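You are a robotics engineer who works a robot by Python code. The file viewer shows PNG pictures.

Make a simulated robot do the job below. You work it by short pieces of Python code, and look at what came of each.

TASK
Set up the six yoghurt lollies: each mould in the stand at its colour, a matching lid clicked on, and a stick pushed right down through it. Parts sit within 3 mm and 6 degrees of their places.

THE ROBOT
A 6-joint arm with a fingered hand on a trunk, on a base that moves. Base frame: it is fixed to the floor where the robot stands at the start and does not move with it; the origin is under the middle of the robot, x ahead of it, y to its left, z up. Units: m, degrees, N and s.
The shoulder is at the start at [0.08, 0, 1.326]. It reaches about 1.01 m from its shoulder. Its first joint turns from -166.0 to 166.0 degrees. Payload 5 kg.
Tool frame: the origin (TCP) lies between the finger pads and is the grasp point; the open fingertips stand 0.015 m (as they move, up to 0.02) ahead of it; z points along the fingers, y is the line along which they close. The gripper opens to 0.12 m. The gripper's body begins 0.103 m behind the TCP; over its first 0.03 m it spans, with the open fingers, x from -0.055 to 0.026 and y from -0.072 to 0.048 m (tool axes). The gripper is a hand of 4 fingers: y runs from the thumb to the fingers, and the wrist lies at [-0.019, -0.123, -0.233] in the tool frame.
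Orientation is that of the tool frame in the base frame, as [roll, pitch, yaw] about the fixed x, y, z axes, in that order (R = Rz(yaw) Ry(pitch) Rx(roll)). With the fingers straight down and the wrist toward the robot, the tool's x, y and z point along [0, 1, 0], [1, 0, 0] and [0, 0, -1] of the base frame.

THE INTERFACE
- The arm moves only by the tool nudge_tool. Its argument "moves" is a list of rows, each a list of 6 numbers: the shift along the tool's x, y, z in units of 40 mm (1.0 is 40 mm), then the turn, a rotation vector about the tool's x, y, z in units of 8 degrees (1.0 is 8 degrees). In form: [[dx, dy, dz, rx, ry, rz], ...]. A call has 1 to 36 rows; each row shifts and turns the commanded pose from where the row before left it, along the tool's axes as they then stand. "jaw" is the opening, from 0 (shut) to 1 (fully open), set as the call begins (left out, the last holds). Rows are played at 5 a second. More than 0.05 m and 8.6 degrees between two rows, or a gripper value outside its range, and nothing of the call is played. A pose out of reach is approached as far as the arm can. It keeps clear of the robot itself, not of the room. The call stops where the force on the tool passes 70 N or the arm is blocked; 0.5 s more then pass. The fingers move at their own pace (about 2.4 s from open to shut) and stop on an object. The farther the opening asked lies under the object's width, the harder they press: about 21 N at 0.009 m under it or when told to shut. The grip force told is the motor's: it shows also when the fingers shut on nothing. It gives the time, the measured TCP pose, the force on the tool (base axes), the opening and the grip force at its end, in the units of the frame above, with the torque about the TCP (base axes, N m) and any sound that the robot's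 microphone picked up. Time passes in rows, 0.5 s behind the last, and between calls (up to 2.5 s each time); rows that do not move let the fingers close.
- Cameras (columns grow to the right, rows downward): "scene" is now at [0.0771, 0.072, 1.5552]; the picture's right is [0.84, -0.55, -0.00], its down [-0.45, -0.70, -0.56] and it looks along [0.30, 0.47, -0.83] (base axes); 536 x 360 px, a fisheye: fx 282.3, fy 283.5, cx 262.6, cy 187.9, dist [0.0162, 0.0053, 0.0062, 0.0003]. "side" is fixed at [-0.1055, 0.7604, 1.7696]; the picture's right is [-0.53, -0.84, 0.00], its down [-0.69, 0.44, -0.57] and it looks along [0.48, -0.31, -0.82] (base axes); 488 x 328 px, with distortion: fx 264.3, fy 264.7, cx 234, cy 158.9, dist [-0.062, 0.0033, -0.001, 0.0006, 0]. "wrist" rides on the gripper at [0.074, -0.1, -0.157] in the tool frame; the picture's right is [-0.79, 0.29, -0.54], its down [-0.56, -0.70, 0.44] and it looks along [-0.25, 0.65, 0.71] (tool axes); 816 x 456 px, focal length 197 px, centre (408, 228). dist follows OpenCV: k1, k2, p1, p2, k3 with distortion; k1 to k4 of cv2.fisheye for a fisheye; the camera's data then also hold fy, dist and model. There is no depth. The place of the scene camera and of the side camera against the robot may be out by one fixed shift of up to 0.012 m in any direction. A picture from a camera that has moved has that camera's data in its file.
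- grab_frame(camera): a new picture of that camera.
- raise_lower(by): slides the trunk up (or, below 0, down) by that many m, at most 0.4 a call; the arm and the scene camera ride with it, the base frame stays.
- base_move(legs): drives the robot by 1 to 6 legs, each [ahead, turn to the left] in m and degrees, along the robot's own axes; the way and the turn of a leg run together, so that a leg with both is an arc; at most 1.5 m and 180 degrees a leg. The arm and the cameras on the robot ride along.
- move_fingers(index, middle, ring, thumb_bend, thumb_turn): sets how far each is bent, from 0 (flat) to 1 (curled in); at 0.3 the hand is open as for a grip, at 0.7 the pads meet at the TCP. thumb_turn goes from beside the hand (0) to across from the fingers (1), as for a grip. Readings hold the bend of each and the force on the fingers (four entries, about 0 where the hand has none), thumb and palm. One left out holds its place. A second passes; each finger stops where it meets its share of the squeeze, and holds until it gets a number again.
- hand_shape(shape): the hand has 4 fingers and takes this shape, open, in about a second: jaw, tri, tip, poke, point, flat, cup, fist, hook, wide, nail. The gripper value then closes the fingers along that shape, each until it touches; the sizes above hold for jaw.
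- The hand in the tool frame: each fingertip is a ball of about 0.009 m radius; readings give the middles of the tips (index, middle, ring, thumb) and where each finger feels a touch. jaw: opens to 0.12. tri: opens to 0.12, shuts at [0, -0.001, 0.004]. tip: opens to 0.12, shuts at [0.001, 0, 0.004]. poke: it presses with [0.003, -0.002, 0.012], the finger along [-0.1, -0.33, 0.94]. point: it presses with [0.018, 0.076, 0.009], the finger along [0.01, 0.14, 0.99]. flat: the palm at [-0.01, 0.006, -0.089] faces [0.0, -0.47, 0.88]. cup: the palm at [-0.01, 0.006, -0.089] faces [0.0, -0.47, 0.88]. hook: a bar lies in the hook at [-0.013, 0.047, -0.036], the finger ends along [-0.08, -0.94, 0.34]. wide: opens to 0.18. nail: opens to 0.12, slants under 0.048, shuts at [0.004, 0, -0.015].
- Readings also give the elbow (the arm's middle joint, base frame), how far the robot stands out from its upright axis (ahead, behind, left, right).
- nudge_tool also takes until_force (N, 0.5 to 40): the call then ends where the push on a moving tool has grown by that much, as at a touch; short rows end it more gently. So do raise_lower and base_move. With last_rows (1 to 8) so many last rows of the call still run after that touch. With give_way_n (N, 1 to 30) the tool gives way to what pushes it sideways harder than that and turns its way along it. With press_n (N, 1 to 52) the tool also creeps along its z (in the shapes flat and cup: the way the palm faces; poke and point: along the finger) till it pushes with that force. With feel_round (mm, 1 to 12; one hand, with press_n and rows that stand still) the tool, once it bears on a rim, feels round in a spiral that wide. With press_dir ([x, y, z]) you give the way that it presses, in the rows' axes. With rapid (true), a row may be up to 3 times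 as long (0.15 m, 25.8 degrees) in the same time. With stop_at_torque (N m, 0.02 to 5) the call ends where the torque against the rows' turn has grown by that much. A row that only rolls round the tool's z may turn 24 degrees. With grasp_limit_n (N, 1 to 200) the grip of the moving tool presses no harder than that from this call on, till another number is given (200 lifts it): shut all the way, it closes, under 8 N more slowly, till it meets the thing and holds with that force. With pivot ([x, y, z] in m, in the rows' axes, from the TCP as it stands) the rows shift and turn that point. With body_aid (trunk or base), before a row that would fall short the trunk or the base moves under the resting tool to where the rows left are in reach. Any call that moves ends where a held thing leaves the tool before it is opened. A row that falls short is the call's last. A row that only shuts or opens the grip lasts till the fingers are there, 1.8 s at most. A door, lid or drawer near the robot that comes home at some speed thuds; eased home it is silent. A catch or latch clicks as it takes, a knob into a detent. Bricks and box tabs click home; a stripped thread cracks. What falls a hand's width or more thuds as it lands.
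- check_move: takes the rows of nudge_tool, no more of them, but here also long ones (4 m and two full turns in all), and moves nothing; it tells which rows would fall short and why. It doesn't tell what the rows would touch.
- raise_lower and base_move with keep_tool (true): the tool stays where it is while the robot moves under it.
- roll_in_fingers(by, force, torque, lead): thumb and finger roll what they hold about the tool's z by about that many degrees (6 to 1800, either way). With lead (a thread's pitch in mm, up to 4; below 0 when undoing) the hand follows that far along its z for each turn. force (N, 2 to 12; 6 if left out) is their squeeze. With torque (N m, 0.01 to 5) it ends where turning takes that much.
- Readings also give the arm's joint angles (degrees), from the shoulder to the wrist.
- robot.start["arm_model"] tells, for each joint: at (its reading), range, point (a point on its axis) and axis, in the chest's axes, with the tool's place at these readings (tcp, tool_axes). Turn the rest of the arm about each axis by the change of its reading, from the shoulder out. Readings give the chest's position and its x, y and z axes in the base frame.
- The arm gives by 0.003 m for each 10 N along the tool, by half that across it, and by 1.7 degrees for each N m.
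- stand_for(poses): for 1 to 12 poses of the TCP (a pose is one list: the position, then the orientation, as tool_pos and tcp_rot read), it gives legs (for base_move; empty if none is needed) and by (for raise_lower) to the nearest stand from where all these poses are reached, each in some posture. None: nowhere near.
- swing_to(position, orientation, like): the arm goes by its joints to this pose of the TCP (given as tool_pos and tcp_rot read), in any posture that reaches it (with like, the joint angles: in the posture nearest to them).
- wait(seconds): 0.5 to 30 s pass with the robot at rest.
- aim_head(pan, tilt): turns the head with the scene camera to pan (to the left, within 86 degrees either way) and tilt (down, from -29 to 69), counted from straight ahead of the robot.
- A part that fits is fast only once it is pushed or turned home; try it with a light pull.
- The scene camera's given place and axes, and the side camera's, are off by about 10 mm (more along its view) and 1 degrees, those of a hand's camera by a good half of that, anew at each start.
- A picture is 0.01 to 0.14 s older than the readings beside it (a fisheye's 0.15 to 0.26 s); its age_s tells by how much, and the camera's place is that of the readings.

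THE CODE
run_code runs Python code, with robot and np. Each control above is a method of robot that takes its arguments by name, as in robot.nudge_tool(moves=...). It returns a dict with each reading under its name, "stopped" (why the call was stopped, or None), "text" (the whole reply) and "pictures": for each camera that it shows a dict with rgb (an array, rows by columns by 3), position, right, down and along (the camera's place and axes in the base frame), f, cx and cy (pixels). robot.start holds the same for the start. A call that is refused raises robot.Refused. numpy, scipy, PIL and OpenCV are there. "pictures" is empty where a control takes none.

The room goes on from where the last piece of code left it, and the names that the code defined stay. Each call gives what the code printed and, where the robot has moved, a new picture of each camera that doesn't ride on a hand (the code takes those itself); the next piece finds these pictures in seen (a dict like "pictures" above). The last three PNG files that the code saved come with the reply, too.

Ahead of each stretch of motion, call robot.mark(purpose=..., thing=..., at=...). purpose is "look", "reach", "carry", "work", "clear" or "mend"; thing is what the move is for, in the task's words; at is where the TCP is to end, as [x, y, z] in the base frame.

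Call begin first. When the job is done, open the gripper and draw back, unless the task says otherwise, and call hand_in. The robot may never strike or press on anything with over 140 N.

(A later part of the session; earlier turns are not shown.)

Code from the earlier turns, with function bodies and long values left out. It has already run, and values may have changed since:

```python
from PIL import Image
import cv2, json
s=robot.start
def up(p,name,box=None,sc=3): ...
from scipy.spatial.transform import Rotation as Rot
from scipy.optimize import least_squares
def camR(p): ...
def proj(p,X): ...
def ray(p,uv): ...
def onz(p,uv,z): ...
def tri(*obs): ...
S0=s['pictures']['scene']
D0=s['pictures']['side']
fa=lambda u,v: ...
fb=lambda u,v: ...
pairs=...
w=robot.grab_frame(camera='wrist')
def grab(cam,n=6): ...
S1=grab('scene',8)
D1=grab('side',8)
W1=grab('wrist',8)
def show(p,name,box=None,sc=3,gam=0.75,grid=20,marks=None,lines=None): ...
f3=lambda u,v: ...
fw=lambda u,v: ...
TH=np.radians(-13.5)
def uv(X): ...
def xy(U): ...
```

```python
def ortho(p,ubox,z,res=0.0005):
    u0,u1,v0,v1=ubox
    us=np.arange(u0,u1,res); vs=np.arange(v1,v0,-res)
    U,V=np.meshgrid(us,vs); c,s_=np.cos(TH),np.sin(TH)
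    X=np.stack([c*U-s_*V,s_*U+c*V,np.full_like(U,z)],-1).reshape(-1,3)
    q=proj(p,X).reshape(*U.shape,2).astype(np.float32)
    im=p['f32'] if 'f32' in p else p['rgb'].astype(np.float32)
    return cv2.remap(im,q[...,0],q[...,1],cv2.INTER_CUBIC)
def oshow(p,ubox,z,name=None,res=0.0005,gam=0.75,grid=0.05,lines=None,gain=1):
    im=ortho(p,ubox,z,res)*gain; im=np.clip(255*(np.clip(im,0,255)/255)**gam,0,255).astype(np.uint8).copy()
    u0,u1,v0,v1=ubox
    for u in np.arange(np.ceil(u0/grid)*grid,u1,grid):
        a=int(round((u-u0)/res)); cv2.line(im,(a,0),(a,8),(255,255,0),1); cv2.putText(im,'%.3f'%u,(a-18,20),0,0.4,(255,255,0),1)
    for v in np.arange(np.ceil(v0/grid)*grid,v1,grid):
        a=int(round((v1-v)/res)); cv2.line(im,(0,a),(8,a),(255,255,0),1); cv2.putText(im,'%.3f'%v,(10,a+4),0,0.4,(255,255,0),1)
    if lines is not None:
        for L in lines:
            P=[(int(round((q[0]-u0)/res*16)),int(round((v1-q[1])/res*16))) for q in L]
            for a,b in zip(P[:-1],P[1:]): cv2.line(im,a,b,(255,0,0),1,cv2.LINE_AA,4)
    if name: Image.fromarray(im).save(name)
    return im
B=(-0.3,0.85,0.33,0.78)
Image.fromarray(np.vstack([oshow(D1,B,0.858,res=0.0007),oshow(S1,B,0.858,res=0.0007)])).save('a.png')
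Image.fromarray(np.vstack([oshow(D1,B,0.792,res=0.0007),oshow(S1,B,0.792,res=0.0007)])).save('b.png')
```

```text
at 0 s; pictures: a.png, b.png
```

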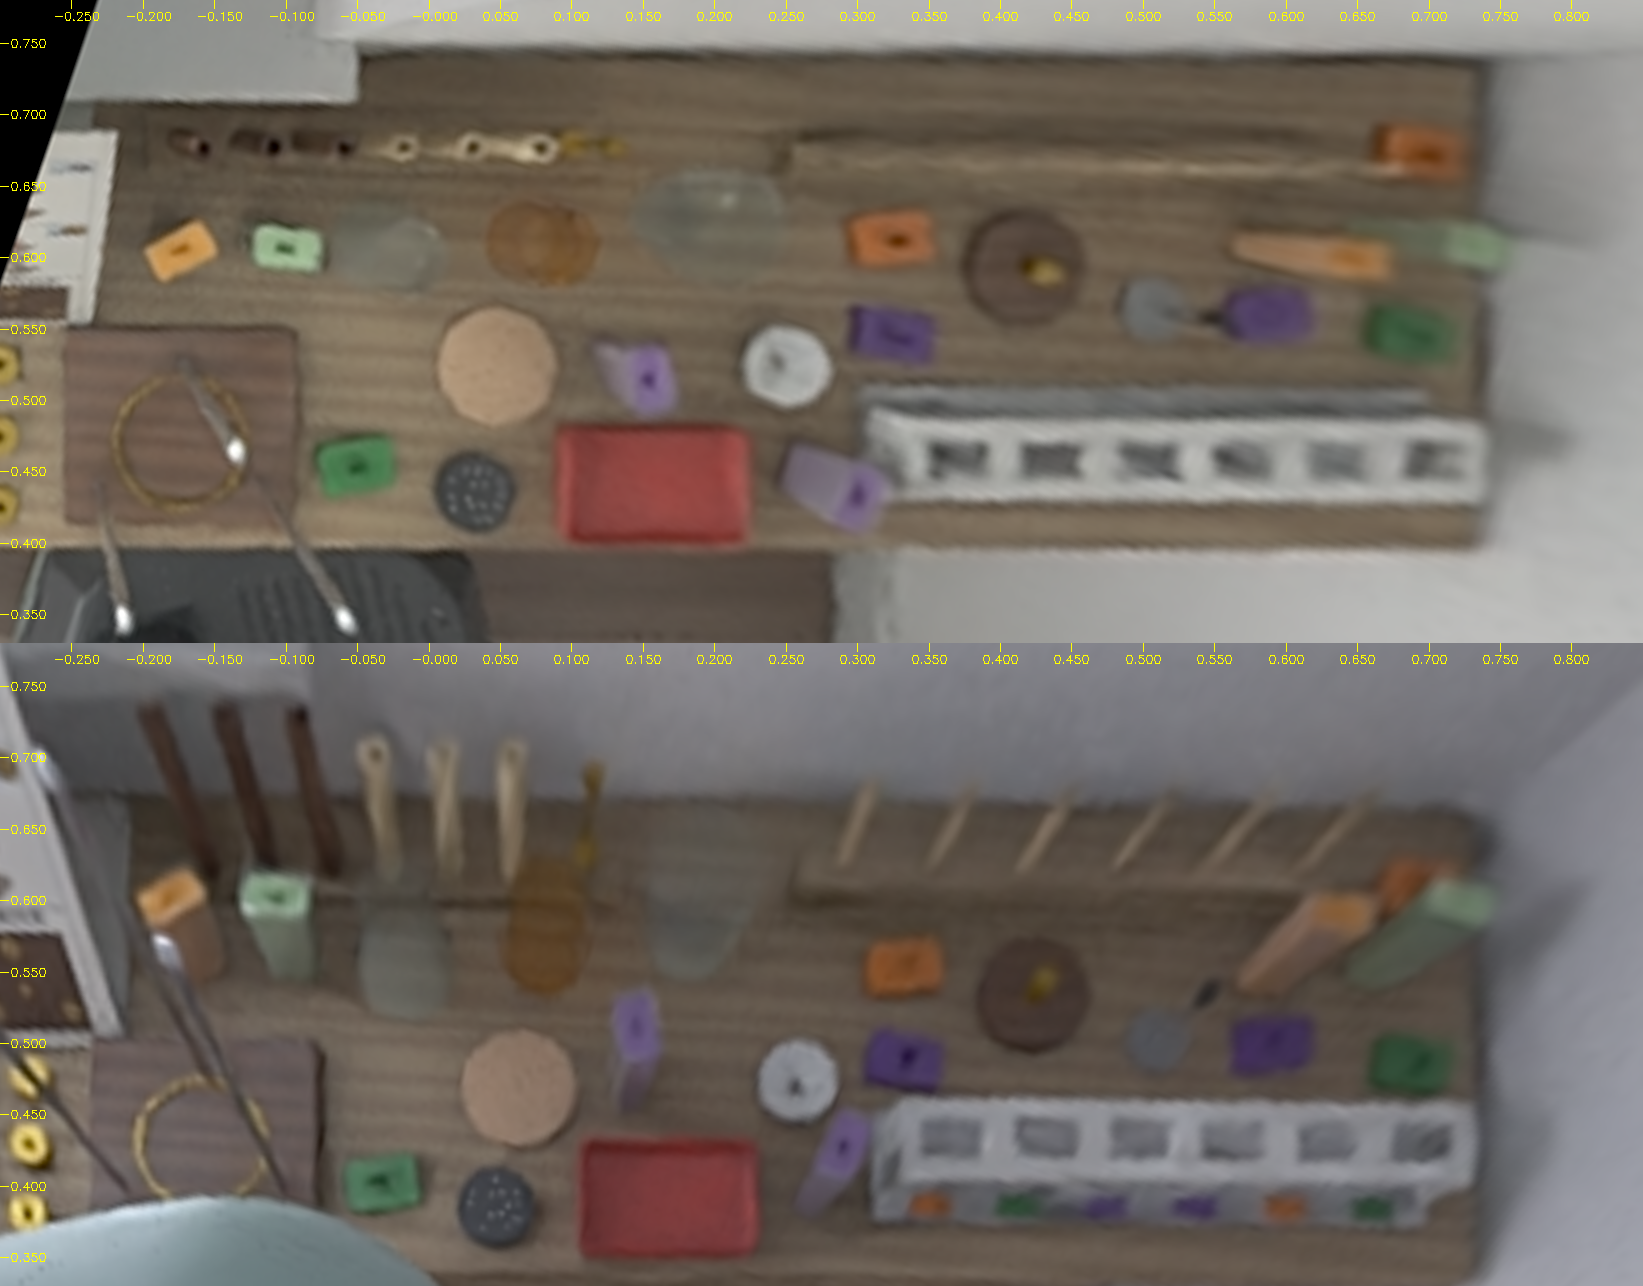

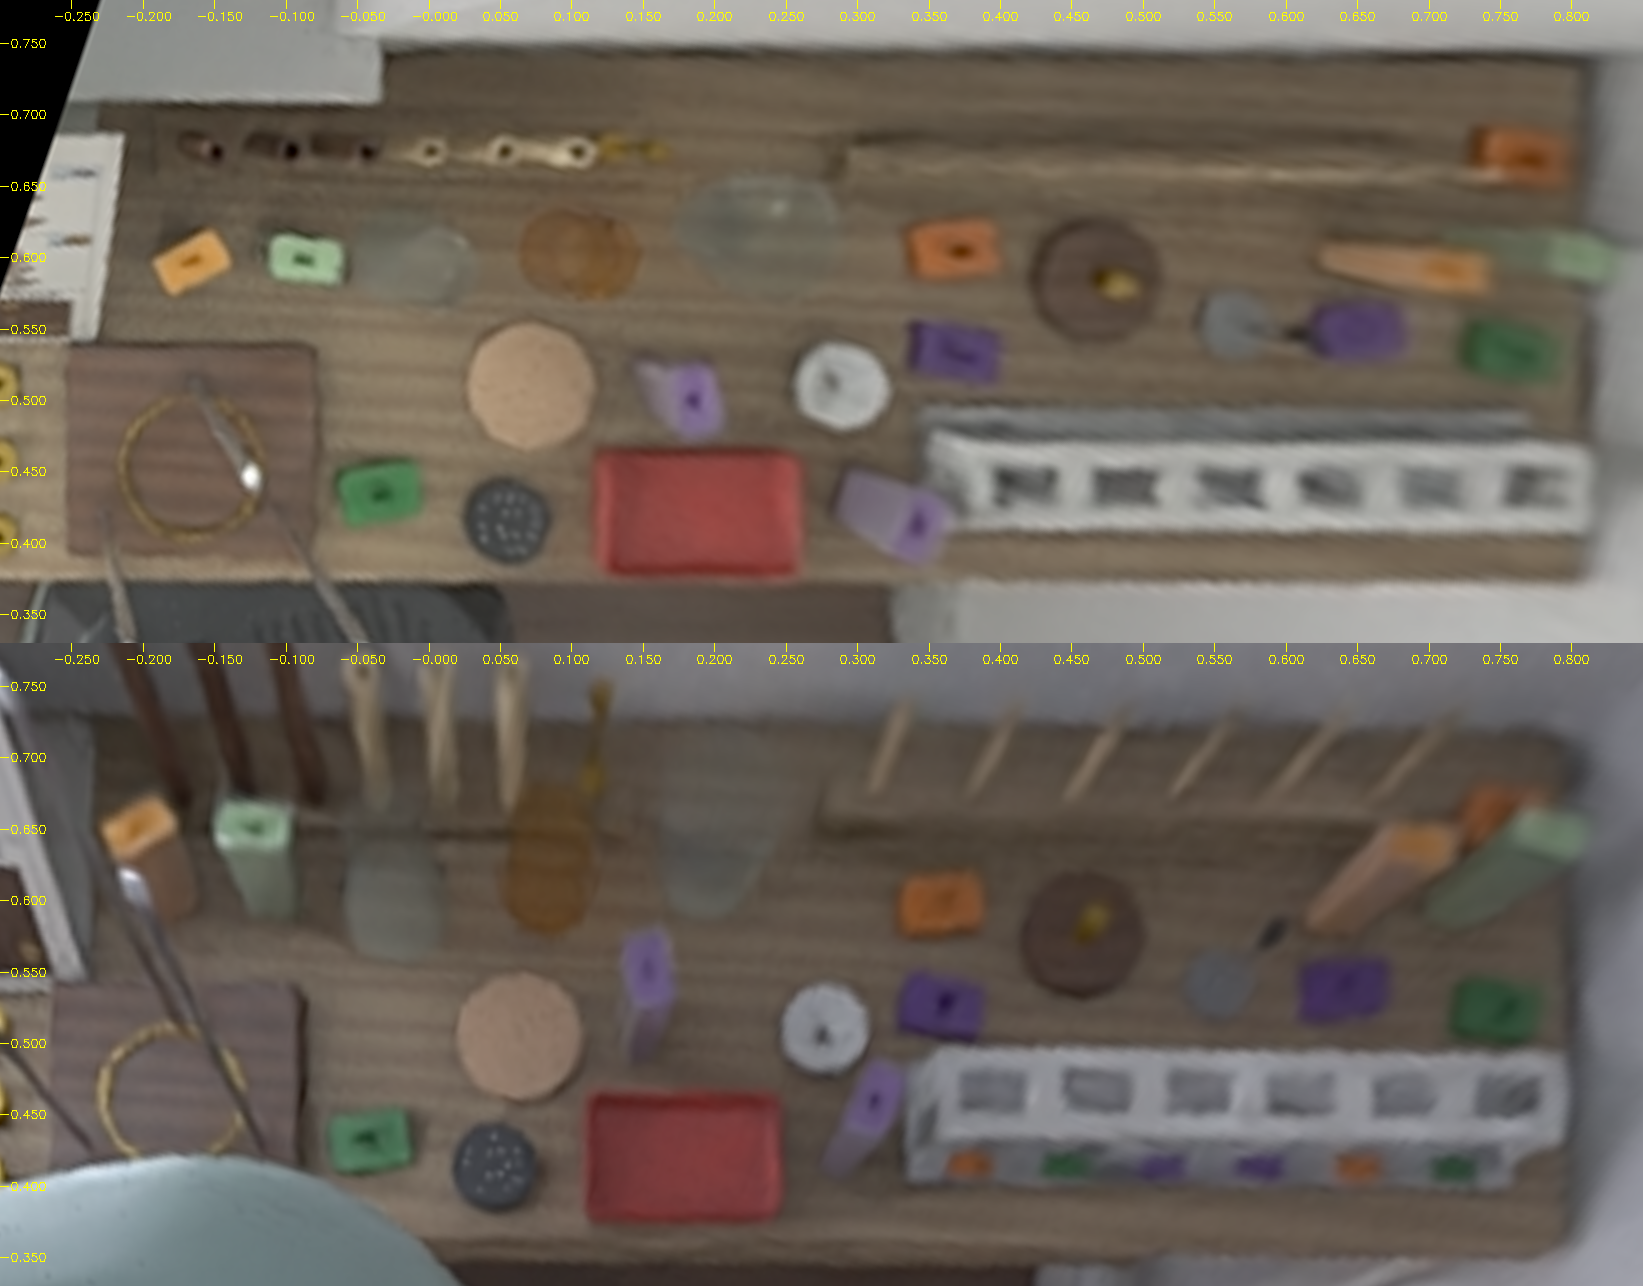

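```python
def Rof(r): return Rot.from_euler('xyz',r['tcp_rot'],degrees=True).as_matrix()
R0=Rof(s); P0=np.array(s['tool_pos'])
print('cam in tool',R0.T@(W1['position']-P0), camR(W1)@R0)
def plane_view(p,P,R,x,res=0.0004,yb=(-0.2,0.12),zb=(-0.3,0.04)):
    ys=np.arange(*yb,res); zs=np.arange(*zb,res); Y,Z=np.meshgrid(ys,zs)
    X=np.stack([np.full_like(Y,x),Y,Z],-1).reshape(-1,3)@R.T+P
    q=proj(p,X); c=(X-p['position'])@p['along']; q[c<0.005]=-10
    im=cv2.remap(p['f32'],q[:,0].reshape(Y.shape).astype(np.float32),q[:,1].reshape(Y.shape).astype(np.float32),cv2.INTER_CUBIC)
    im=np.clip(255*(np.clip(im,0,255)/255)**.6,0,255).astype(np.uint8).copy()
    for y in np.arange(np.ceil(yb[0]/.02)*.02,yb[1],.02):
        a=int((y-yb[0])/res); cv2.line(im,(a,0),(a,im.shape[0]),(255,255,0),1); cv2.putText(im,'%d'%round(y*1000),(a+2,12),0,.4,(255,0,0),1)
    for z in np.arange(np.ceil(zb[0]/.02)*.02,zb[1],.02):
        a=int((z-zb[0])/res); cv2.line(im,(0,a),(im.shape[1],a),(255,255,0),1); cv2.putText(im,'%d'%round(z*1000),(2,a-2),0,.4,(255,0,0),1)
    return im
Image.fromarray(np.hstack([plane_view(W1,P0,R0,0.004),plane_view(D1,P0,R0,0.004)])).save('a.png')
tips=np.array(s['fingertips'])@R0.T+P0
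show(W1,'w.png',(340,140,816,420),sc=3,gam=.6,marks=proj(W1,tips))
```

```text
cam in tool [ 0.0746 -0.1017 -0.1578] [[-0.7892  0.2874 -0.5428]
 [-0.56   -0.6996  0.4438]
 [-0.2522  0.6541  0.7131]]
at 0 s; pictures: a.png, w.png
```

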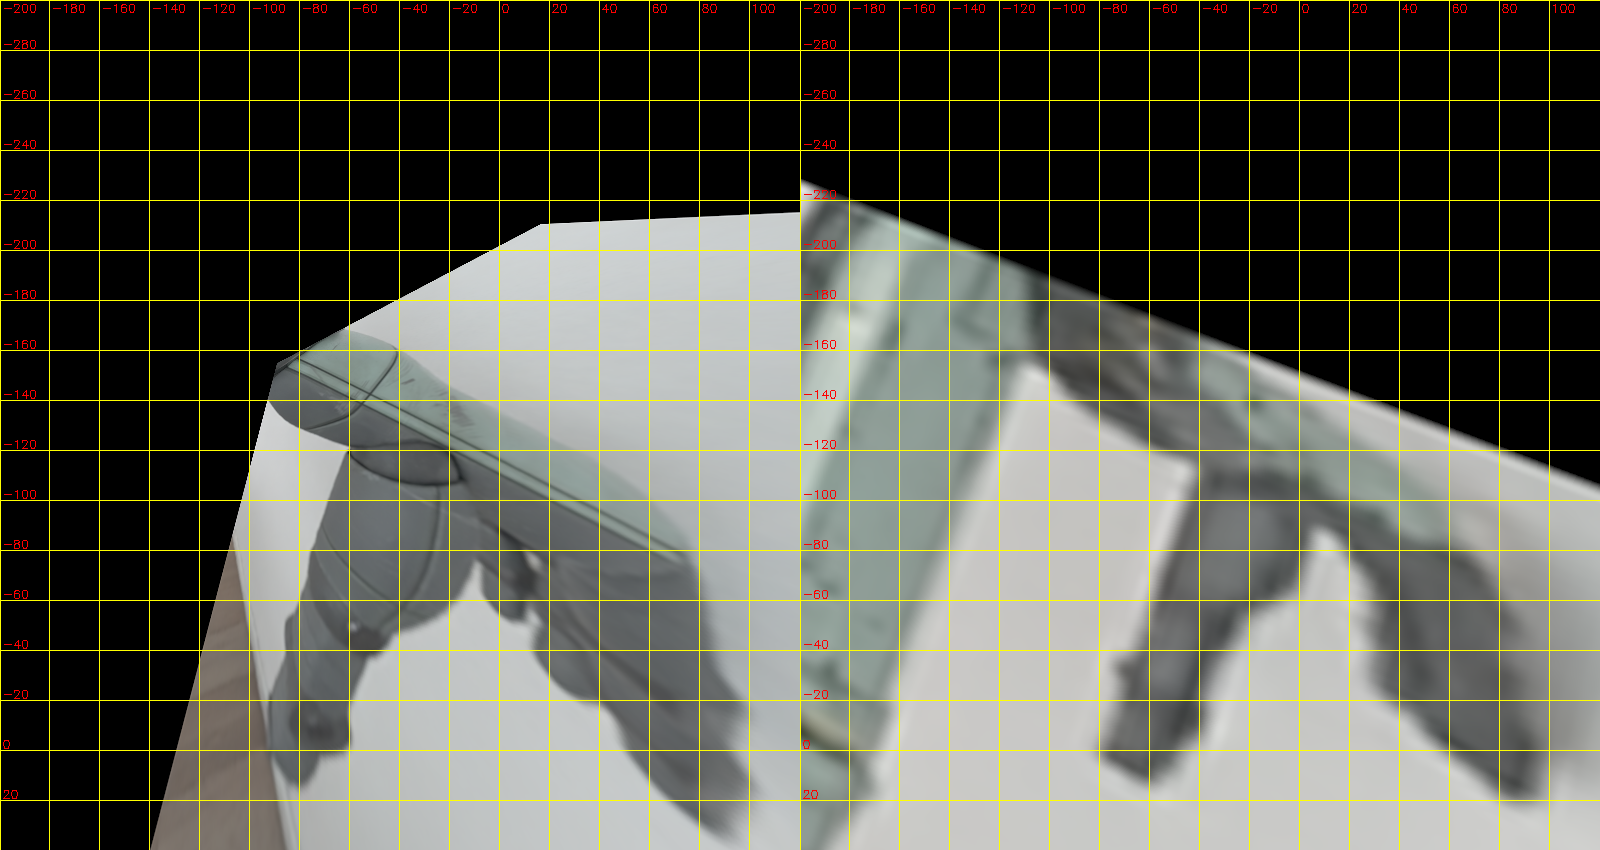

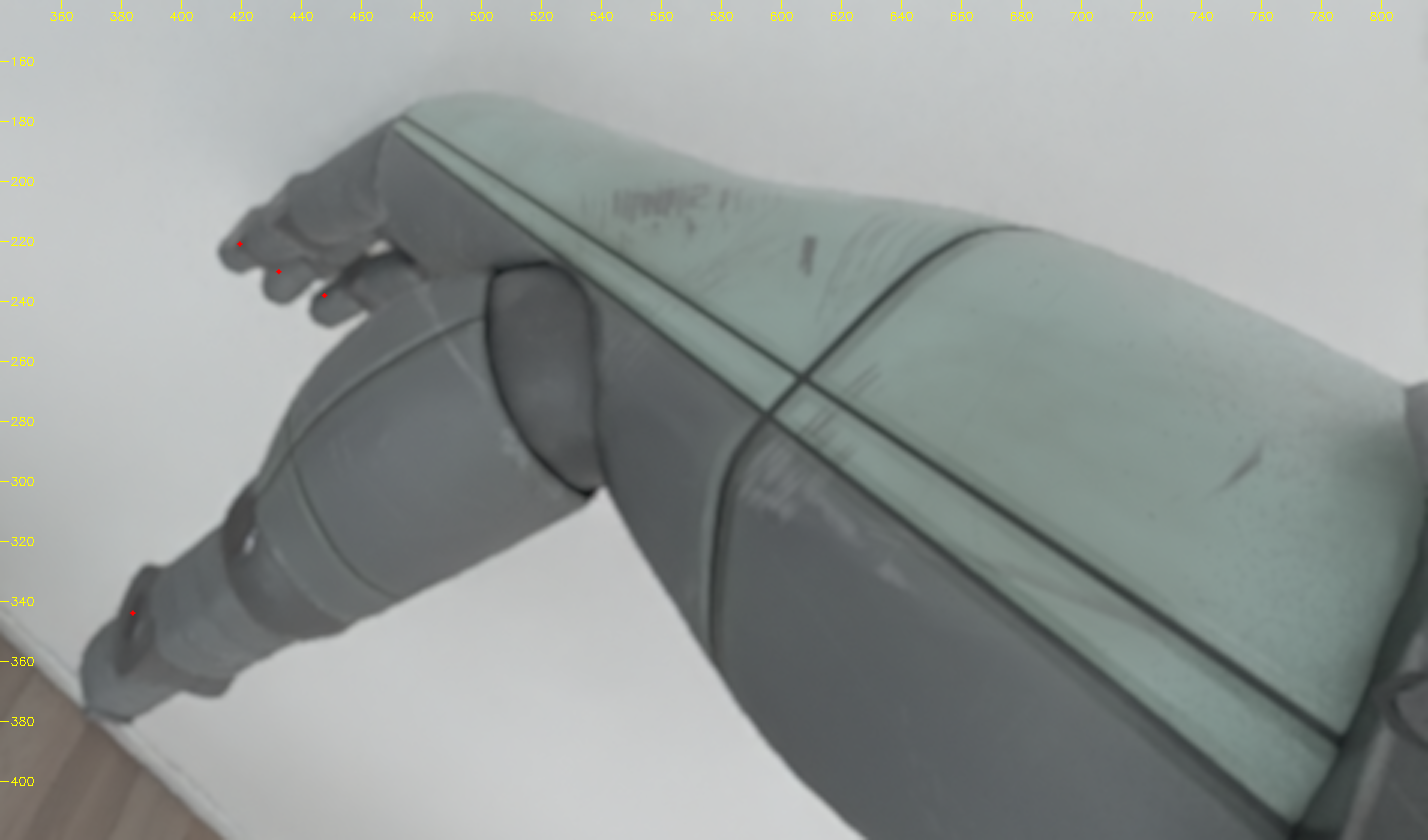

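```python
AM=s['arm_model']; JI=[0,1,3,4,5,6]
AP=np.array(AM['point']); AX=np.array(AM['axis']); AT=np.array(AM['at']); RG=np.array(AM['range'])
TA=np.array(AM['tool_axes']).T; TP=np.array(AM['tcp'])
def rodr(a,t):
    a=a/np.linalg.norm(a); K=np.array([[0,-a[2],a[1]],[a[2],0,-a[0]],[-a[1],a[0],0]]); return np.eye(3)+np.sin(t)*K+(1-np.cos(t))*K@K
def fk(q):
    R=np.eye(3); t=np.zeros(3); pts=[];axs=[]
    for j,qq in zip(JI,q):
        pts.append(R@AP[j]+t); axs.append(R@AX[j])
        Rj=rodr(AX[j],np.radians(qq-AT[j])); t=t+R@(AP[j]-Rj@AP[j]); R=R@Rj
    return R@TP+t,R@TA,np.array(pts),np.array(axs)
def ik(p,R,q0):
    q=np.array(q0,float)
    for it in range(60):
        P,Rr,pts,axs=fk(q)
        e=np.r_[p-P,0.3*Rot.from_matrix(R@Rr.T).as_rotvec()]
        if np.linalg.norm(e)<1e-4: break
        J=np.vstack([np.cross(axs,P-pts).T,0.3*axs.T])
        dq=np.degrees(J.T@np.linalg.solve(J@J.T+1e-4*np.eye(6),e)); dq*=min(1,20/np.abs(dq).max())
        q=np.clip(q+dq,RG[JI,0],RG[JI,1])
    return q,np.linalg.norm(e),pts
def Rz(a): return rodr(np.array([0,0,1.]),np.radians(a))
def Rt(yaw,ty=0,tx=0):
    # tool axes in table frame: y heading = yaw, z down, then tilt about tool y and x
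    y=np.array([np.cos(np.radians(yaw)),np.sin(np.radians(yaw)),0]); z=np.array([0,0,-1.]); R=np.stack([np.cross(y,z),y,z],1)
    return R@rodr(np.array([0,1.,0]),np.radians(ty))@rodr(np.array([1.,0,0]),np.radians(tx))
poses={'mO1a':([-0.176,0.603,0.86],208),'mO1b':([-0.176,0.603,0.86],118),'mG1':([-0.103,0.605,0.86],174),'mP1':([0.15,0.513,0.86],187),'mP1b':([0.15,0.513,0.86],7),'mP2':([0.295,0.431,0.86],162),'mP2b':([0.295,0.431,0.86],-18),
'mG2':([0.73,0.606,0.86],80),'lO2':([0.75,0.668,0.80],88),'lG1':([-0.038,0.434,0.80],97),'h1':([0.38,0.449,0.87],90),'h1up':([0.38,0.449,1.03],90),'h6up':([0.72,0.449,1.03],90),'h2L':([0.45,0.449,0.87],180),'h2Lup':([0.45,0.449,0.97],180),'s6':([0.65,0.67,0.97],90),'s1':([0.31,0.67,0.97],90)}
def evalbase(ub,vb,hd,zc,verbose=True):
    out={}
    for k,(p,yaw) in poses.items():
        Rb=Rz(hd); pc=Rb.T@(np.array(p)-[ub,vb,zc]); Rc=Rb.T@Rt(yaw)
        q0=[-np.degrees(np.arctan2(pc[1],pc[0]-.08)),50,70,0,-80,0]
        q,e,pts=ik(pc,Rc,q0); el=Rb@pts[2]+[ub,vb,zc]; out[k]=(q,e,el)
        if verbose: print('%6s'%k,np.round(q),'%.4f'%e,np.round(el,2))
    return out
for b in [(0.33,0,90,1.326),(0.33,0,90,1.42),(0.28,0,45,1.35)]:
    print(b); evalbase(*b)
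```

```text
(0.33, 0, 90, 1.326)
  mO1a [-34.  72.   2.  38. -72. -96.] 0.0091 [0.11 0.4  1.18]
  mO1b [-46.  36.  73. -11. -74.  17.] 0.0000 [0.14 0.27 1.02]
   mG1 [-30.  38.  70.  29. -84. -51.] 0.0000 [0.19 0.32 1.03]
   mP1 [  -7.   18.  104.   41. -114.  -70.] 0.0001 [0.31 0.24 0.95]
  mP1b [ -38.   22.   99.  -44. -115.   94.] 0.1192 [0.22 0.23 0.96]
   mP2 [  15.    1.  126.   42. -115.  -64.] 0.0136 [0.34 0.13 0.92]
  mP2b [ -27.   11.  119.  -51. -115.   95.] 0.2217 [0.28 0.19 0.93]
   mG2 [ 45.  30.  83.  20. -82. -32.] 0.0001 [0.5  0.25 0.99]
   lO2 [ 43.  41.  54.  25. -67. -45.] 0.0000 [0.53 0.29 1.04]
   lG1 [-55.   6. 109. -27. -88.  42.] 0.0000 [0.26 0.13 0.93]
    h1 [ 16. -10. 139.   9. -93. -12.] 0.0000 [0.32 0.05 0.92]
  h1up [  16.   15.  147.   12. -115.   -5.] 0.0869 [0.37 0.21 0.94]
  h6up [  59.   33.  113.   36. -115.  -34.] 0.0272 [0.55 0.21 1.01]
   h2L [  34.   18.  108.   48. -115.  -90.] 0.1557 [0.42 0.22 0.95]
 h2Lup [  36.   29.  114.   67. -115.  -68.] 0.2291 [0.46 0.27 0.99]
    s6 [ 36.  38.  89.  21. -95. -28.] 0.0000 [0.5  0.31 1.03]
    s1 [  -0.   26.  112.   -0. -101.    0.] 0.0000 [0.33 0.29 0.98]
(0.33, 0, 90, 1.42)
  mO1a [-34.  52.  30.  36. -77. -90.] 0.0371 [0.12 0.39 1.26]
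  mO1b [-46.  35.  60. -12. -59.  20.] 0.0000 [0.14 0.26 1.11]
   mG1 [-30.  37.  56.  31. -71. -58.] 0.0000 [0.19 0.32 1.12]
   mP1 [  -7.   14.   93.   38. -103.  -80.] 0.0000 [0.31 0.21 1.03]
  mP1b [ -37.   18.   87.  -37. -115.  105.] 0.0327 [0.23 0.21 1.04]
   mP2 [  15.   -4.  114.   38. -104.  -75.] 0.0000 [0.33 0.09 1.01]
  mP2b [ -24.    5.  106.  -37. -115.  112.] 0.1126 [0.3  0.15 1.02]
   mG2 [ 45.  28.  71.  22. -69. -37.] 0.0000 [0.49 0.24 1.08]
   lO2 [ 43.  47.  26.  32. -48. -58.] 0.0000 [0.55 0.32 1.17]
   lG1 [-55.   4.  95. -28. -74.  50.] 0.0000 [0.28 0.12 1.02]
    h1 [ 16. -16. 127.  10. -75. -15.] 0.0000 [0.31 0.01 1.02]
  h1up [  16.   -2.  146.   10. -108.  -10.] 0.0000 [0.34 0.1  1.01]
  h6up [  59.   24.  108.   33. -108.  -42.] 0.0000 [0.5  0.18 1.06]
   h2L [  32.   12.   97.   38. -115. -104.] 0.0654 [0.4  0.19 1.03]
 h2Lup [  34.   19.  108.   49. -115.  -89.] 0.1612 [0.42 0.22 1.05]
    s6 [ 36.  33.  82.  21. -83. -33.] 0.0001 [0.48 0.28 1.1 ]
    s1 [ -0.  18. 106.  -0. -87.   0.] 0.0000 [0.33 0.24 1.05]
(0.28, 0, 45, 1.35)
  mO1a [-79.  58.  28.  36. -82. -88.] 0.0352 [0.12 0.38 1.23]
  mO1b [-89.  39.  64. -11. -67.  17.] 0.0000 [0.14 0.26 1.06]
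   mG1 [-75.  41.  59.  30. -79. -55.] 0.0000 [0.19 0.31 1.07]
   mP1 [ -53.   20.   96.   40. -110.  -73.] 0.0000 [0.31 0.23 0.98]
  mP1b [ -81.   23.   91.  -41. -115.   98.] 0.0823 [0.22 0.22 0.99]
   mP2 [ -32.    2.  120.   40. -112.  -66.] 0.0000 [0.35 0.11 0.94]
  mP2b [ -70.   12.  111.  -45. -115.  101.] 0.1836 [0.28 0.17 0.96]
   mG2 [ -2.  31.  78.  19. -77. -32.] 0.0001 [0.5  0.24 1.02]
   lO2 [ -4.  44.  44.  26. -60. -47.] 0.0001 [0.54 0.29 1.08]
   lG1 [-98.   8. 102. -26. -83.  43.] 0.0000 [0.26 0.11 0.95]
    h1 [-32.  -9. 134.   8. -88. -11.] 0.0000 [0.33 0.03 0.94]
  h1up [ -32.   12.  147.    9. -115.   -5.] 0.0519 [0.36 0.17 0.96]
  h6up [  11.   31.  110.   33. -115.  -35.] 0.0000 [0.54 0.19 1.02]
   h2L [ -14.   18.  102.   44. -115.  -94.] 0.1157 [0.42 0.2  0.98]
 h2Lup [ -13.   27.  110.   59. -115.  -76.] 0.1977 [0.45 0.24 1.  ]
    s6 [-11.  39.  83.  20. -90. -28.] 0.0000 [0.5  0.29 1.06]
    s1 [-46.  26. 106.  -0. -96.   1.] 0.0000 [0.33 0.27 1.  ]
at 0 s; pictures: none, as the robot has not moved
```

```python
print('tilt check: wrist for ty=+20', Rt(90,20)@np.array([-0.019,-0.123,-0.233]), ' ty=-20',Rt(90,-20)@np.array([-0.019,-0.123,-0.233]))
print('column base',onz(D1,f3(1030,790),0.25), 'column mid',onz(D1,f3(1300,580),1.0))
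poses={'mO1':([-0.176,0.603,0.86],203,-18),'mO1up':([-0.12,0.6,0.96],203,-18),'mG1':([-0.103,0.605,0.86],90,25),'mP1':([0.15,0.513,0.86],187,0),'mP1up':([0.15,0.513,0.93],187,0),'mP2':([0.295,0.431,0.86],162,0),'mP2up':([0.295,0.431,0.92],162,0),
'mG2':([0.73,0.606,0.86],80,0),'lO2':([0.75,0.668,0.80],88,-8),'lG1':([-0.038,0.434,0.80],97,0),'h1':([0.38,0.449,0.87],90,0),'h1up':([0.38,0.449,1.01],90,0),'h6up':([0.72,0.449,1.01],90,0),'h1L':([0.38,0.449,0.87],180,-18),'h1Lup':([0.38,0.449,0.935],180,-18),'h2T':([0.45,0.449,0.94],96,25),'h5L':([0.65,0.449,0.935],0,-18),'s6':([0.65,0.67,0.97],90,0),'s1':([0.31,0.67,0.97],90,0)}
def evalbase(ub,vb,hd,zc,verbose=True):
    out={}
    for k,(p,yaw,ty) in poses.items():
        Rb=Rz(hd); pc=Rb.T@(np.array(p)-[ub,vb,zc]); Rc=Rb.T@Rt(yaw,ty)
        q0=[-np.degrees(np.arctan2(pc[1],pc[0]-.08)),30,80,0,-80,0]
        q,e,pts=ik(pc,Rc,q0); el=Rb@pts[2]+[ub,vb,zc]; out[k]=(q,e,el)
        if verbose: print('%6s'%k,np.round(q),'%.4f'%e,np.round(el,2))
    return out
for us in (0.3,0.35,0.4):
  for vs in (0.0,0.04,0.08):
    for zs in (1.36,1.40,1.44,1.48):
        o=evalbase(us,vs-0.08,90,zs,False); print(us,vs,zs,[k for k,(q,e,el) in o.items() if e>5e-4 or q[2]<12 or q[4]<-113.5])
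```

```text
tilt check: wrist for ty=+20 [ 0.0975 -0.123   0.2124]  ty=-20 [-0.0618 -0.123   0.2254]
column base [-0.1372  0.0597  0.25  ] column mid [-0.1304 -0.0166  1.    ]
0.3 0.0 1.36 ['mP1up', 'mP2up', 'lO2', 'h1L', 'h1Lup']
0.3 0.0 1.4 ['mO1', 'mP2up', 'lO2', 'h1Lup']
0.3 0.0 1.44 ['mO1', 'lO2']
0.3 0.0 1.48 ['mO1', 'mG2', 'lO2']
0.3 0.04 1.36 ['mP1up', 'mP2up', 'h1up', 'h1L', 'h1Lup']
0.3 0.04 1.4 ['mP1up', 'mP2up', 'lO2', 'h1Lup']
0.3 0.04 1.44 ['lO2', 'h1Lup']
0.3 0.04 1.48 ['mO1', 'lO2']
0.3 0.08 1.36 ['mP1up', 'mP2', 'mP2up', 'h1up', 'h1L', 'h1Lup']
0.3 0.08 1.4 ['mP1up', 'mP2up', 'h1L', 'h1Lup']
0.3 0.08 1.44 ['lO2', 'h1Lup']
0.3 0.08 1.48 ['lO2']
0.35 0.0 1.36 ['mO1', 'mP2up', 'h1Lup', 'h5L']
0.35 0.0 1.4 ['mO1', 'lO2', 'h1Lup']
0.35 0.0 1.44 ['mO1', 'lO2']
0.35 0.0 1.48 ['mO1', 'lO2']
0.35 0.04 1.36 ['mP1up', 'mP2up', 'h1up', 'h1Lup', 'h5L']
0.35 0.04 1.4 ['mO1', 'h1Lup']
0.35 0.04 1.44 ['mO1', 'lO2']
0.35 0.04 1.48 ['mO1', 'lO2']
0.35 0.08 1.36 ['mP1up', 'mP2up', 'h1up', 'h6up', 'h1L', 'h1Lup', 'h5L']
0.35 0.08 1.4 ['h1Lup']
0.35 0.08 1.44 ['h1Lup']
0.35 0.08 1.48 ['mO1']
0.4 0.0 1.36 ['mO1', 'h1Lup', 'h5L']
0.4 0.0 1.4 ['mO1', 'h5L']
0.4 0.0 1.44 ['mO1', 'mO1up', 'lO2']
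0.4 0.0 1.48 ['mO1', 'mO1up', 'lO2']
0.4 0.04 1.36 ['mO1', 'mP2up', 'h1up', 'h1Lup', 'h5L']
0.4 0.04 1.4 ['mO1', 'h5L']
0.4 0.04 1.44 ['mO1']
0.4 0.04 1.48 ['mO1', 'lO2']
0.4 0.08 1.36 ['mP2up', 'h1up', 'h6up', 'h1Lup', 'h5L']
0.4 0.08 1.4 ['mO1', 'h1up', 'h1Lup', 'h5L']
0.4 0.08 1.44 ['mO1']
0.4 0.08 1.48 ['mO1']
at 0 s; pictures: none, as the robot has not moved
```

```python
def onu(p,q,u):
    o,d=ray(p,q); o=uv(o); d=uv(d); return o+d*(u-o[0])/d[0]
for u in (0.73,0.76,0.79): print(u,onu(W1,fw(1118,978),u),onu(W1,fw(1085,1008),u),onu(W1,fw(1055,915),u))
for z in (0.1,0.2,0.3,0.5,0.65): print(z,uv(onz(W1,fw(1085,1008),z)),uv(onz(W1,fw(530,1298),z)),uv(onz(W1,(0,349),z)))
print('leg foot',uv(onz(W1,fw(1232,1195),0)),uv(onz(S1,f3(1075,785),0)))
show(W1,'w.png',(0,160,320,456),sc=4,gam=.55)
print(robot.stand_for(poses=[list(xy(p))+list(Rot.from_matrix(Rz(np.degrees(TH))@Rt(yaw,ty)).as_euler('xyz',degrees=True)) for k,(p,yaw,ty) in poses.items() if k in('mO1','mG1','mP1','mP2','mG2','lO2','h1','h1up','h6up','h1L','s6')]))
```

```text
0.73 [0.73   0.4073 0.591 ] [0.73   0.4547 0.4644] [0.73   0.4494 0.6029]
0.76 [0.76   0.4743 0.4366] [0.76   0.5324 0.2816] [0.76   0.526  0.4512]
0.79 [0.79   0.5414 0.2822] [0.79   0.61   0.0988] [0.79   0.6025 0.2995]
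0.1 [0.7898 0.6095 0.1   ] [0.4485 0.61   0.1   ] [0.2605 0.6239 0.1   ]
0.2 [0.7734 0.567  0.2   ] [0.4611 0.5675 0.2   ] [0.2891 0.5802 0.2   ]
0.3 [0.757  0.5245 0.3   ] [0.4737 0.5249 0.3   ] [0.3176 0.5365 0.3   ]
0.5 [0.7242 0.4395 0.5   ] [0.4988 0.4398 0.5   ] [0.3746 0.449  0.5   ]
0.65 [0.6995 0.3758 0.65  ] [0.5176 0.376  0.65  ] [0.4174 0.3835 0.65  ]
leg foot [0.7705 0.4111 0.    ] [0.7667 0.3879 0.    ]
{'stopped': None, 'text': 'legs: None\nby: None', 'legs': None, 'by': None, 'pictures': {}}
at 0 s; pictures: scene, side, w.png
```

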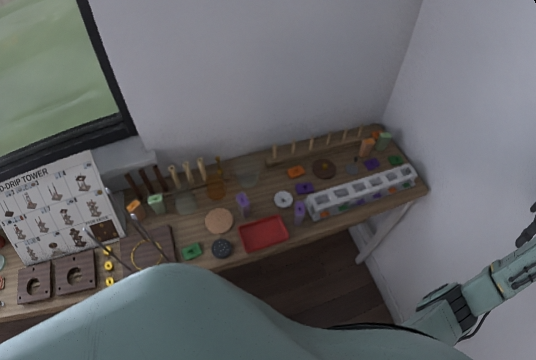

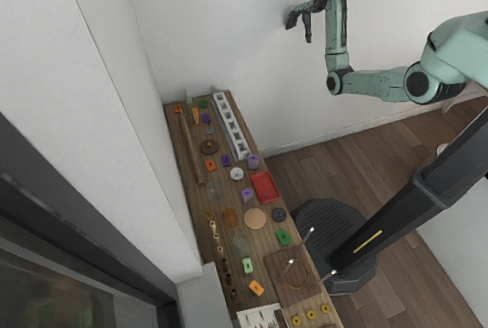

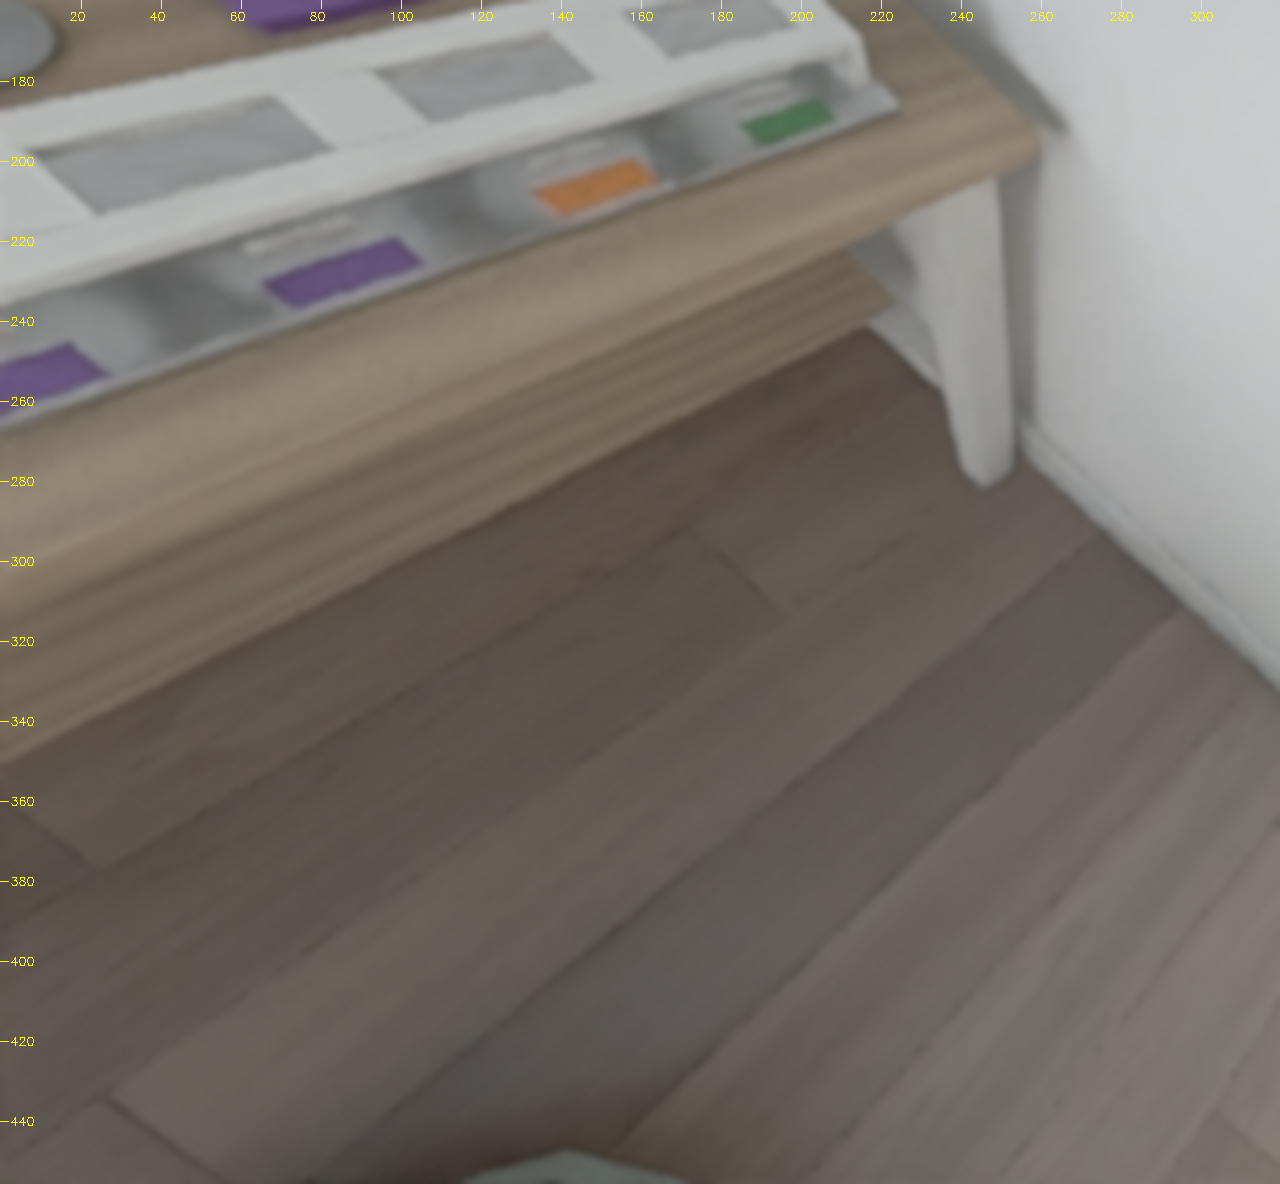

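```python
RW=Rz(np.degrees(TH))   # table frame -> base frame
from scipy.spatial.transform import Slerp
from scipy.interpolate import PchipInterpolator
class St: pass
G=St(); G.r=s; G.log=[]; G.views={}
def meas(r=None):
    r=r or G.r; return RW.T@np.array(r['tool_pos']), RW.T@Rof(r)
G.cmd=meas(s)
def angs(R):
    # yaw, ty, tx of Rt
    B=Rt(0); e=Rot.from_matrix(R@B.T)
    f=lambda a:Rot.from_matrix(Rt(*a).T@R).as_rotvec()
    y0=np.degrees(np.arctan2(R[1,1],R[0,1])); return least_squares(f,[y0,0,0]).x
def rep(r,tag=''):
    G.r=r; G.log.append({k:v for k,v in r.items() if k!='pictures'}); P,R=meas(r)
    print(tag,'t',r['t'],'P',P,'ang',np.round(angs(R),2),'F',np.round(RW.T@np.array(r['ft_force']),1),'T',np.round(RW.T@np.array(r['ft_torque']),2),'w',r['grip_width'],'gf',r['grip_force'],'q',r['joint angles'],'zc',r['chest position'][2],'stop',r['stopped'])
    for k in r:
        if k not in s and k!='pictures': print('   ',k,r[k])
    return r
def plan(wps,v=0.04,wv=7.0,ease=True,start=None,smooth=True):
    P0,R0=start or G.cmd
    Ps=np.array([P0]+[np.array(w[0],float) for w in wps]); Rs=Rot.from_matrix(np.array([R0]+[w[1] for w in wps]))
    seg=[max(np.linalg.norm(Ps[i+1]-Ps[i])/v,np.degrees((Rs[i].inv()*Rs[i+1]).magnitude())/wv,1e-3) for i in range(len(wps))]
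    T=np.r_[0,np.cumsum(seg)]
    f=PchipInterpolator(T,Ps) if smooth and len(wps)>1 else (lambda t:np.array([np.interp(t,T,Ps[:,k]) for k in range(3)]).T)
    sl=Slerp(T,Rs); n=max(1,int(np.ceil(T[-1])))+(2 if ease and T[-1]>1.5 else 0)
    while True:
        w=np.ones(n)
        if ease and n>=4: w[0]=w[-1]=0.35; w[1]=w[-2]=0.75
        ts=np.clip(np.cumsum(w)/w.sum()*T[-1],0,T[-1]); out=list(zip(f(ts),sl(ts).as_matrix()))
        rows=torows(out,(P0,R0))
        if max(np.linalg.norm(r[:3]) for r in rows)*.04<=min(0.048,v*1.3) and max(np.linalg.norm(r[3:]) for r in rows)*8<=8.4: return out,rows
        n+=1
def torows(ps,start):
    P,R=start; rows=[]
    for p,Rn in ps:
        rows.append([float(a) for a in np.r_[R.T@(p-P)/0.04,np.degrees(Rot.from_matrix(R.T@Rn).as_rotvec())/8]]); P,R=p,Rn
    return rows
def go(wps,v=0.04,wv=7.0,ease=True,hold=0,smooth=True,tag='',**kw):
    ps,rows=plan(wps,v,wv,ease,smooth=smooth); rows=rows+[[0.]*6]*hold
    assert len(rows)<=36,len(rows)
    r=robot.nudge_tool(moves=rows,**kw); rep(r,tag)
    G.cmd=ps[-1] if r['stopped'] is None else meas(r)
    P,R=meas(r); print('    rows',len(rows),'meas-cmd mm',np.round((P-ps[-1][0])*1000,1),'deg',np.round(np.degrees(Rot.from_matrix(R@ps[-1][1].T).as_rotvec()),2))
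    return r
def mark(purpose,thing,U): robot.mark(purpose=purpose,thing=thing,at=[float(a) for a in RW@np.array(U,float)])
def chest(r=None):
    r=r or G.r; return RW.T@np.array(r['chest position']), RW.T@np.array(r['chest axes']).T
def iktest(ps,C=None,every=1):
    c,Rc=C or chest(); q=np.array(G.r['joint angles'])[JI]
    for i,(p,R) in enumerate(ps):
        q,e,pts=ik(Rc.T@(p-c),Rc.T@R,q)
        if i%every==0 or i==len(ps)-1: print(i,np.round(p,3),np.round(q),'%.4f'%e,'elbow',np.round(Rc@pts[2]+c,2))
def tocam(p):
    p=dict(p)
    for k in('position','right','down','along'): p[k]=RW.T@np.array(p[k],float)
    return p
def look(name,n=6,cam='wrist'):
    p=tocam(grab(cam,n)); p['tool']=meas(); p['cmd']=G.cmd; p['tips']=np.array(G.r['fingertips']); p['cam']=cam; G.views[name]=p; return p
for nm,p in (('S0',S1),('D0',D1),('W0',W1)):
    q=tocam(p); q['tool']=meas(s); q['cmd']=G.cmd; q['tips']=np.array(s['fingertips']); q['cam']={'S':'scene','D':'side','W':'wrist'}[nm[0]]; G.views[nm]=q
c,Rc=chest(); st=(G.cmd[0]+[0,0,.1],G.cmd[1])
ps,rows=plan([([0.52,0.3,1.11],Rt(55)),([0.358,0.47,1.01],Rt(86))],start=st)
iktest(ps,(c+[0,0,.1],Rc),2)
# self-collision test of the later poses, moved back by the planned drive and lift
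dv=np.array([0.29*np.cos(-TH),0.29*np.sin(-TH),0.1])
for k,(p,yaw,ty) in poses.items():
    pp=np.array(p)-dv
    rows=torows([(np.array([0.3,0.4,0.92]),Rt(90)),(pp,Rt(yaw,ty))],G.cmd)
    print(k,robot.check_move(moves=rows)['text'].replace('\n',' | ')[:300])
```

```text
0 [0.705 0.07  1.216] [  13.   46.  106.   10. -115.   -8.] 0.0018 elbow [0.4  0.02 1.17]
2 [0.667 0.121 1.195] [   9.   41.  112.   13. -115.  -10.] 0.0131 elbow [0.37 0.04 1.14]
4 [0.622 0.178 1.17 ] [   4.   36.  117.   16. -115.  -12.] 0.0170 elbow [0.34 0.06 1.12]
6 [0.577 0.234 1.143] [  -2.   31.  121.   18. -115.  -14.] 0.0113 elbow [0.31 0.08 1.1 ]
8 [0.53  0.288 1.116] [  -9.   26.  122.   20. -115.  -17.] 0.0000 elbow [0.28 0.1  1.08]
10 [0.483 0.341 1.088] [ -16.   23.  122.   21. -111.  -20.] 0.0000 elbow [0.25 0.11 1.06]
12 [0.435 0.393 1.058] [ -23.   20.  121.   21. -107.  -22.] 0.0000 elbow [0.22 0.12 1.05]
14 [0.385 0.443 1.027] [ -31.   18.  117.   22. -102.  -26.] 0.0000 elbow [0.19 0.13 1.05]
16 [0.358 0.47  1.01 ] [ -35.   17.  114.   22. -100.  -28.] 0.0000 elbow [0.18 0.14 1.05]
mO1 would fall short: row 1 (row 1: joint 5 at its end (1 is at the shoulder); short by 0.559 m and 75.0 degrees; another posture of the arm reaches the last pose; with body_aid the robot looks for a place from which the rows are in reach) | fingertips at the last pose, as now bent (base frame): [[-0.38
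mO1up would fall short: row 1 (row 1: joint 5 at its end (1 is at the shoulder); short by 0.559 m and 75.0 degrees; another posture of the arm reaches the last pose; with body_aid the robot looks for a place from which the rows are in reach) | fingertips at the last pose, as now bent (base frame): [[-0.33
mG1 would fall short: row 1 (row 1: joint 5 at its end (1 is at the shoulder); short by 0.559 m and 75.0 degrees; another posture of the arm reaches the last pose; with body_aid the robot looks for a place from which the rows are in reach) | fingertips at the last pose, as now bent (base frame): [[-0.24
mP1 would fall short: row 1 (row 1: joint 5 at its end (1 is at the shoulder); short by 0.559 m and 75.0 degrees; another posture of the arm reaches the last pose; with body_aid the robot looks for a place from which the rows are in reach) | fingertips at the last pose, as now bent (base frame): [[-0.09
mP1up would fall short: row 1 (row 1: joint 5 at its end (1 is at the shoulder); short by 0.559 m and 75.0 degrees; another posture of the arm reaches the last pose; with body_aid the robot looks for a place from which the rows are in reach) | fingertips at the last pose, as now bent (base frame): [[-0.09
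mP2 would fall short: row 1 (row 1: joint 5 at its end (1 is at the shoulder); short by 0.559 m and 75.0 degrees; another posture of the arm reaches the last pose; with body_aid the robot looks for a place from which the rows are in reach) | fingertips at the last pose, as now bent (base frame): [[0.035
mP2up would fall short: row 1 (row 1: joint 5 at its end (1 is at the shoulder); short by 0.559 m and 75.0 degrees; another posture of the arm reaches the last pose; with body_aid the robot looks for a place from which the rows are in reach) | fingertips at the last pose, as now bent (base frame): [[0.035
mG2 would fall short: row 1 (row 1: joint 5 at its end (1 is at the shoulder); short by 0.559 m and 75.0 degrees; another posture of the arm reaches the last pose; with body_aid the robot looks for a place from which the rows are in reach) | fingertips at the last pose, as now bent (base frame): [[0.58,
lO2 would fall short: row 1 (row 1: joint 5 at its end (1 is at the shoulder); short by 0.559 m and 75.0 degrees; another posture of the arm reaches the last pose; with body_aid the robot looks for a place from which the rows are in reach) | fingertips at the last pose, as now bent (base frame): [[0.606
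lG1 would fall short: row 1, 2 (row 1: joint 5 at its end (1 is at the shoulder); short by 0.559 m and 75.0 degrees; no clear posture reaches the last pose from here; it does with the base -0.1 m ahead and 0.0 to the left; it does with the tool turned by [-19.0, 23.0, 0.0] degrees about the base axes; w
h1 would fall short: row 1 (row 1: joint 5 at its end (1 is at the shoulder); short by 0.559 m and 75.0 degrees; another posture of the arm reaches the last pose; with body_aid the robot looks for a place from which the rows are in reach) | fingertips at the last pose, as now bent (base frame): [[0.192
h1up would fall short: row 1, 2 (row 1: joint 5 at its end (1 is at the shoulder); short by 0.559 m and 75.0 degrees; another posture of the arm reaches the last pose; with body_aid the robot looks for a place from which the rows are in reach) | fingertips at the last pose, as now bent (base frame): [[0.
h6up would fall short: row 1 (row 1: joint 5 at its end (1 is at the shoulder); short by 0.559 m and 75.0 degrees; another posture of the arm reaches the last pose; with body_aid the robot looks for a place from which the rows are in reach) | fingertips at the last pose, as now bent (base frame): [[0.522
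h1L would fall short: row 1 (row 1: joint 5 at its end (1 is at the shoulder); short by 0.559 m and 75.0 degrees; another posture of the arm reaches the last pose; with body_aid the robot looks for a place from which the rows are in reach) | fingertips at the last pose, as now bent (base frame): [[0.116
h1Lup would fall short: row 1 (row 1: joint 5 at its end (1 is at the shoulder); short by 0.559 m and 75.0 degrees; another posture of the arm reaches the last pose; with body_aid the robot looks for a place from which the rows are in reach) | fingertips at the last pose, as now bent (base frame): [[0.116
h2T would fall short: row 1, 2 (row 1: joint 5 at its end (1 is at the shoulder); short by 0.559 m and 75.0 degrees; another posture of the arm reaches the last pose; with body_aid the robot looks for a place from which the rows are in reach) | fingertips at the last pose, as now bent (base frame): [[0.
h5L would fall short: row 1 (row 1: joint 5 at its end (1 is at the shoulder); short by 0.559 m and 75.0 degrees; another posture of the arm reaches the last pose; with body_aid the robot looks for a place from which the rows are in reach) | fingertips at the last pose, as now bent (base frame): [[0.514
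s6 would fall short: row 1 (row 1: joint 5 at its end (1 is at the shoulder); short by 0.559 m and 75.0 degrees; another posture of the arm reaches the last pose; with body_aid the robot looks for a place from which the rows are in reach) | fingertips at the last pose, as now bent (base frame): [[0.506
s1 would fall short: row 1 (row 1: joint 5 at its end (1 is at the shoulder); short by 0.559 m and 75.0 degrees; another posture of the arm reaches the last pose; with body_aid the robot looks for a place from which the rows are in reach) | fingertips at the last pose, as now bent (base frame): [[0.175
at 0 s; pictures: scene, side
```

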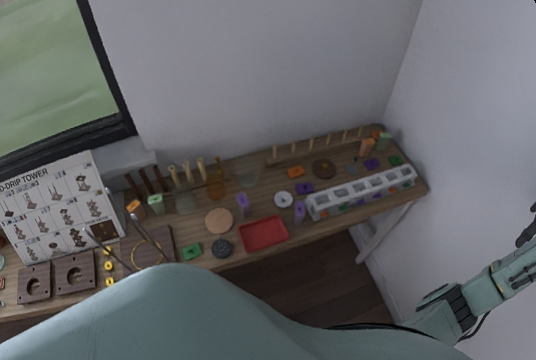

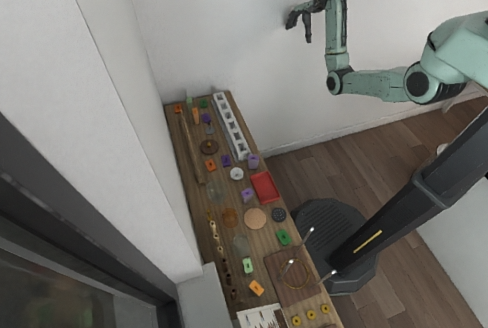

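```python
def chk(ub,vb,hd,zc,keys=None):
    c,Rc=chest(); T=Rc@Rz(hd).T
    tf=lambda p,R:(c+T@(np.array(p)-[ub,vb,zc]),T@R)
    bad=[]
    for k,(p,yaw,ty) in poses.items():
        if keys and k not in keys: continue
        w=[(G.cmd[0]+[-0.02,0,-0.2],G.cmd[1]),tf([0.45,0.52,0.93],Rt(90)),tf((np.array(p)+[0.4,0.52,0.9])/2,Rt((yaw+90)/2,ty/2)),tf(p,Rt(yaw,ty))]
        t=robot.check_move(moves=torows(w,G.cmd))['text'].split('\n')[0]
        if 'short' in t and 'would fall' in t: bad.append((k,t[:230]))
    return bad
for b in [(0.31,0.01,50,1.43),(0.335,0.0,70,1.43),(0.36,-0.01,90,1.43),(0.29,0.03,35,1.43)]:
    print(b)
    for x in chk(*b): print('   ',x)
```

```text
(0.31, 0.01, 50, 1.43)
(0.335, 0.0, 70, 1.43)
(0.36, -0.01, 90, 1.43)
(0.29, 0.03, 35, 1.43)
at 0 s; pictures: scene, side
```

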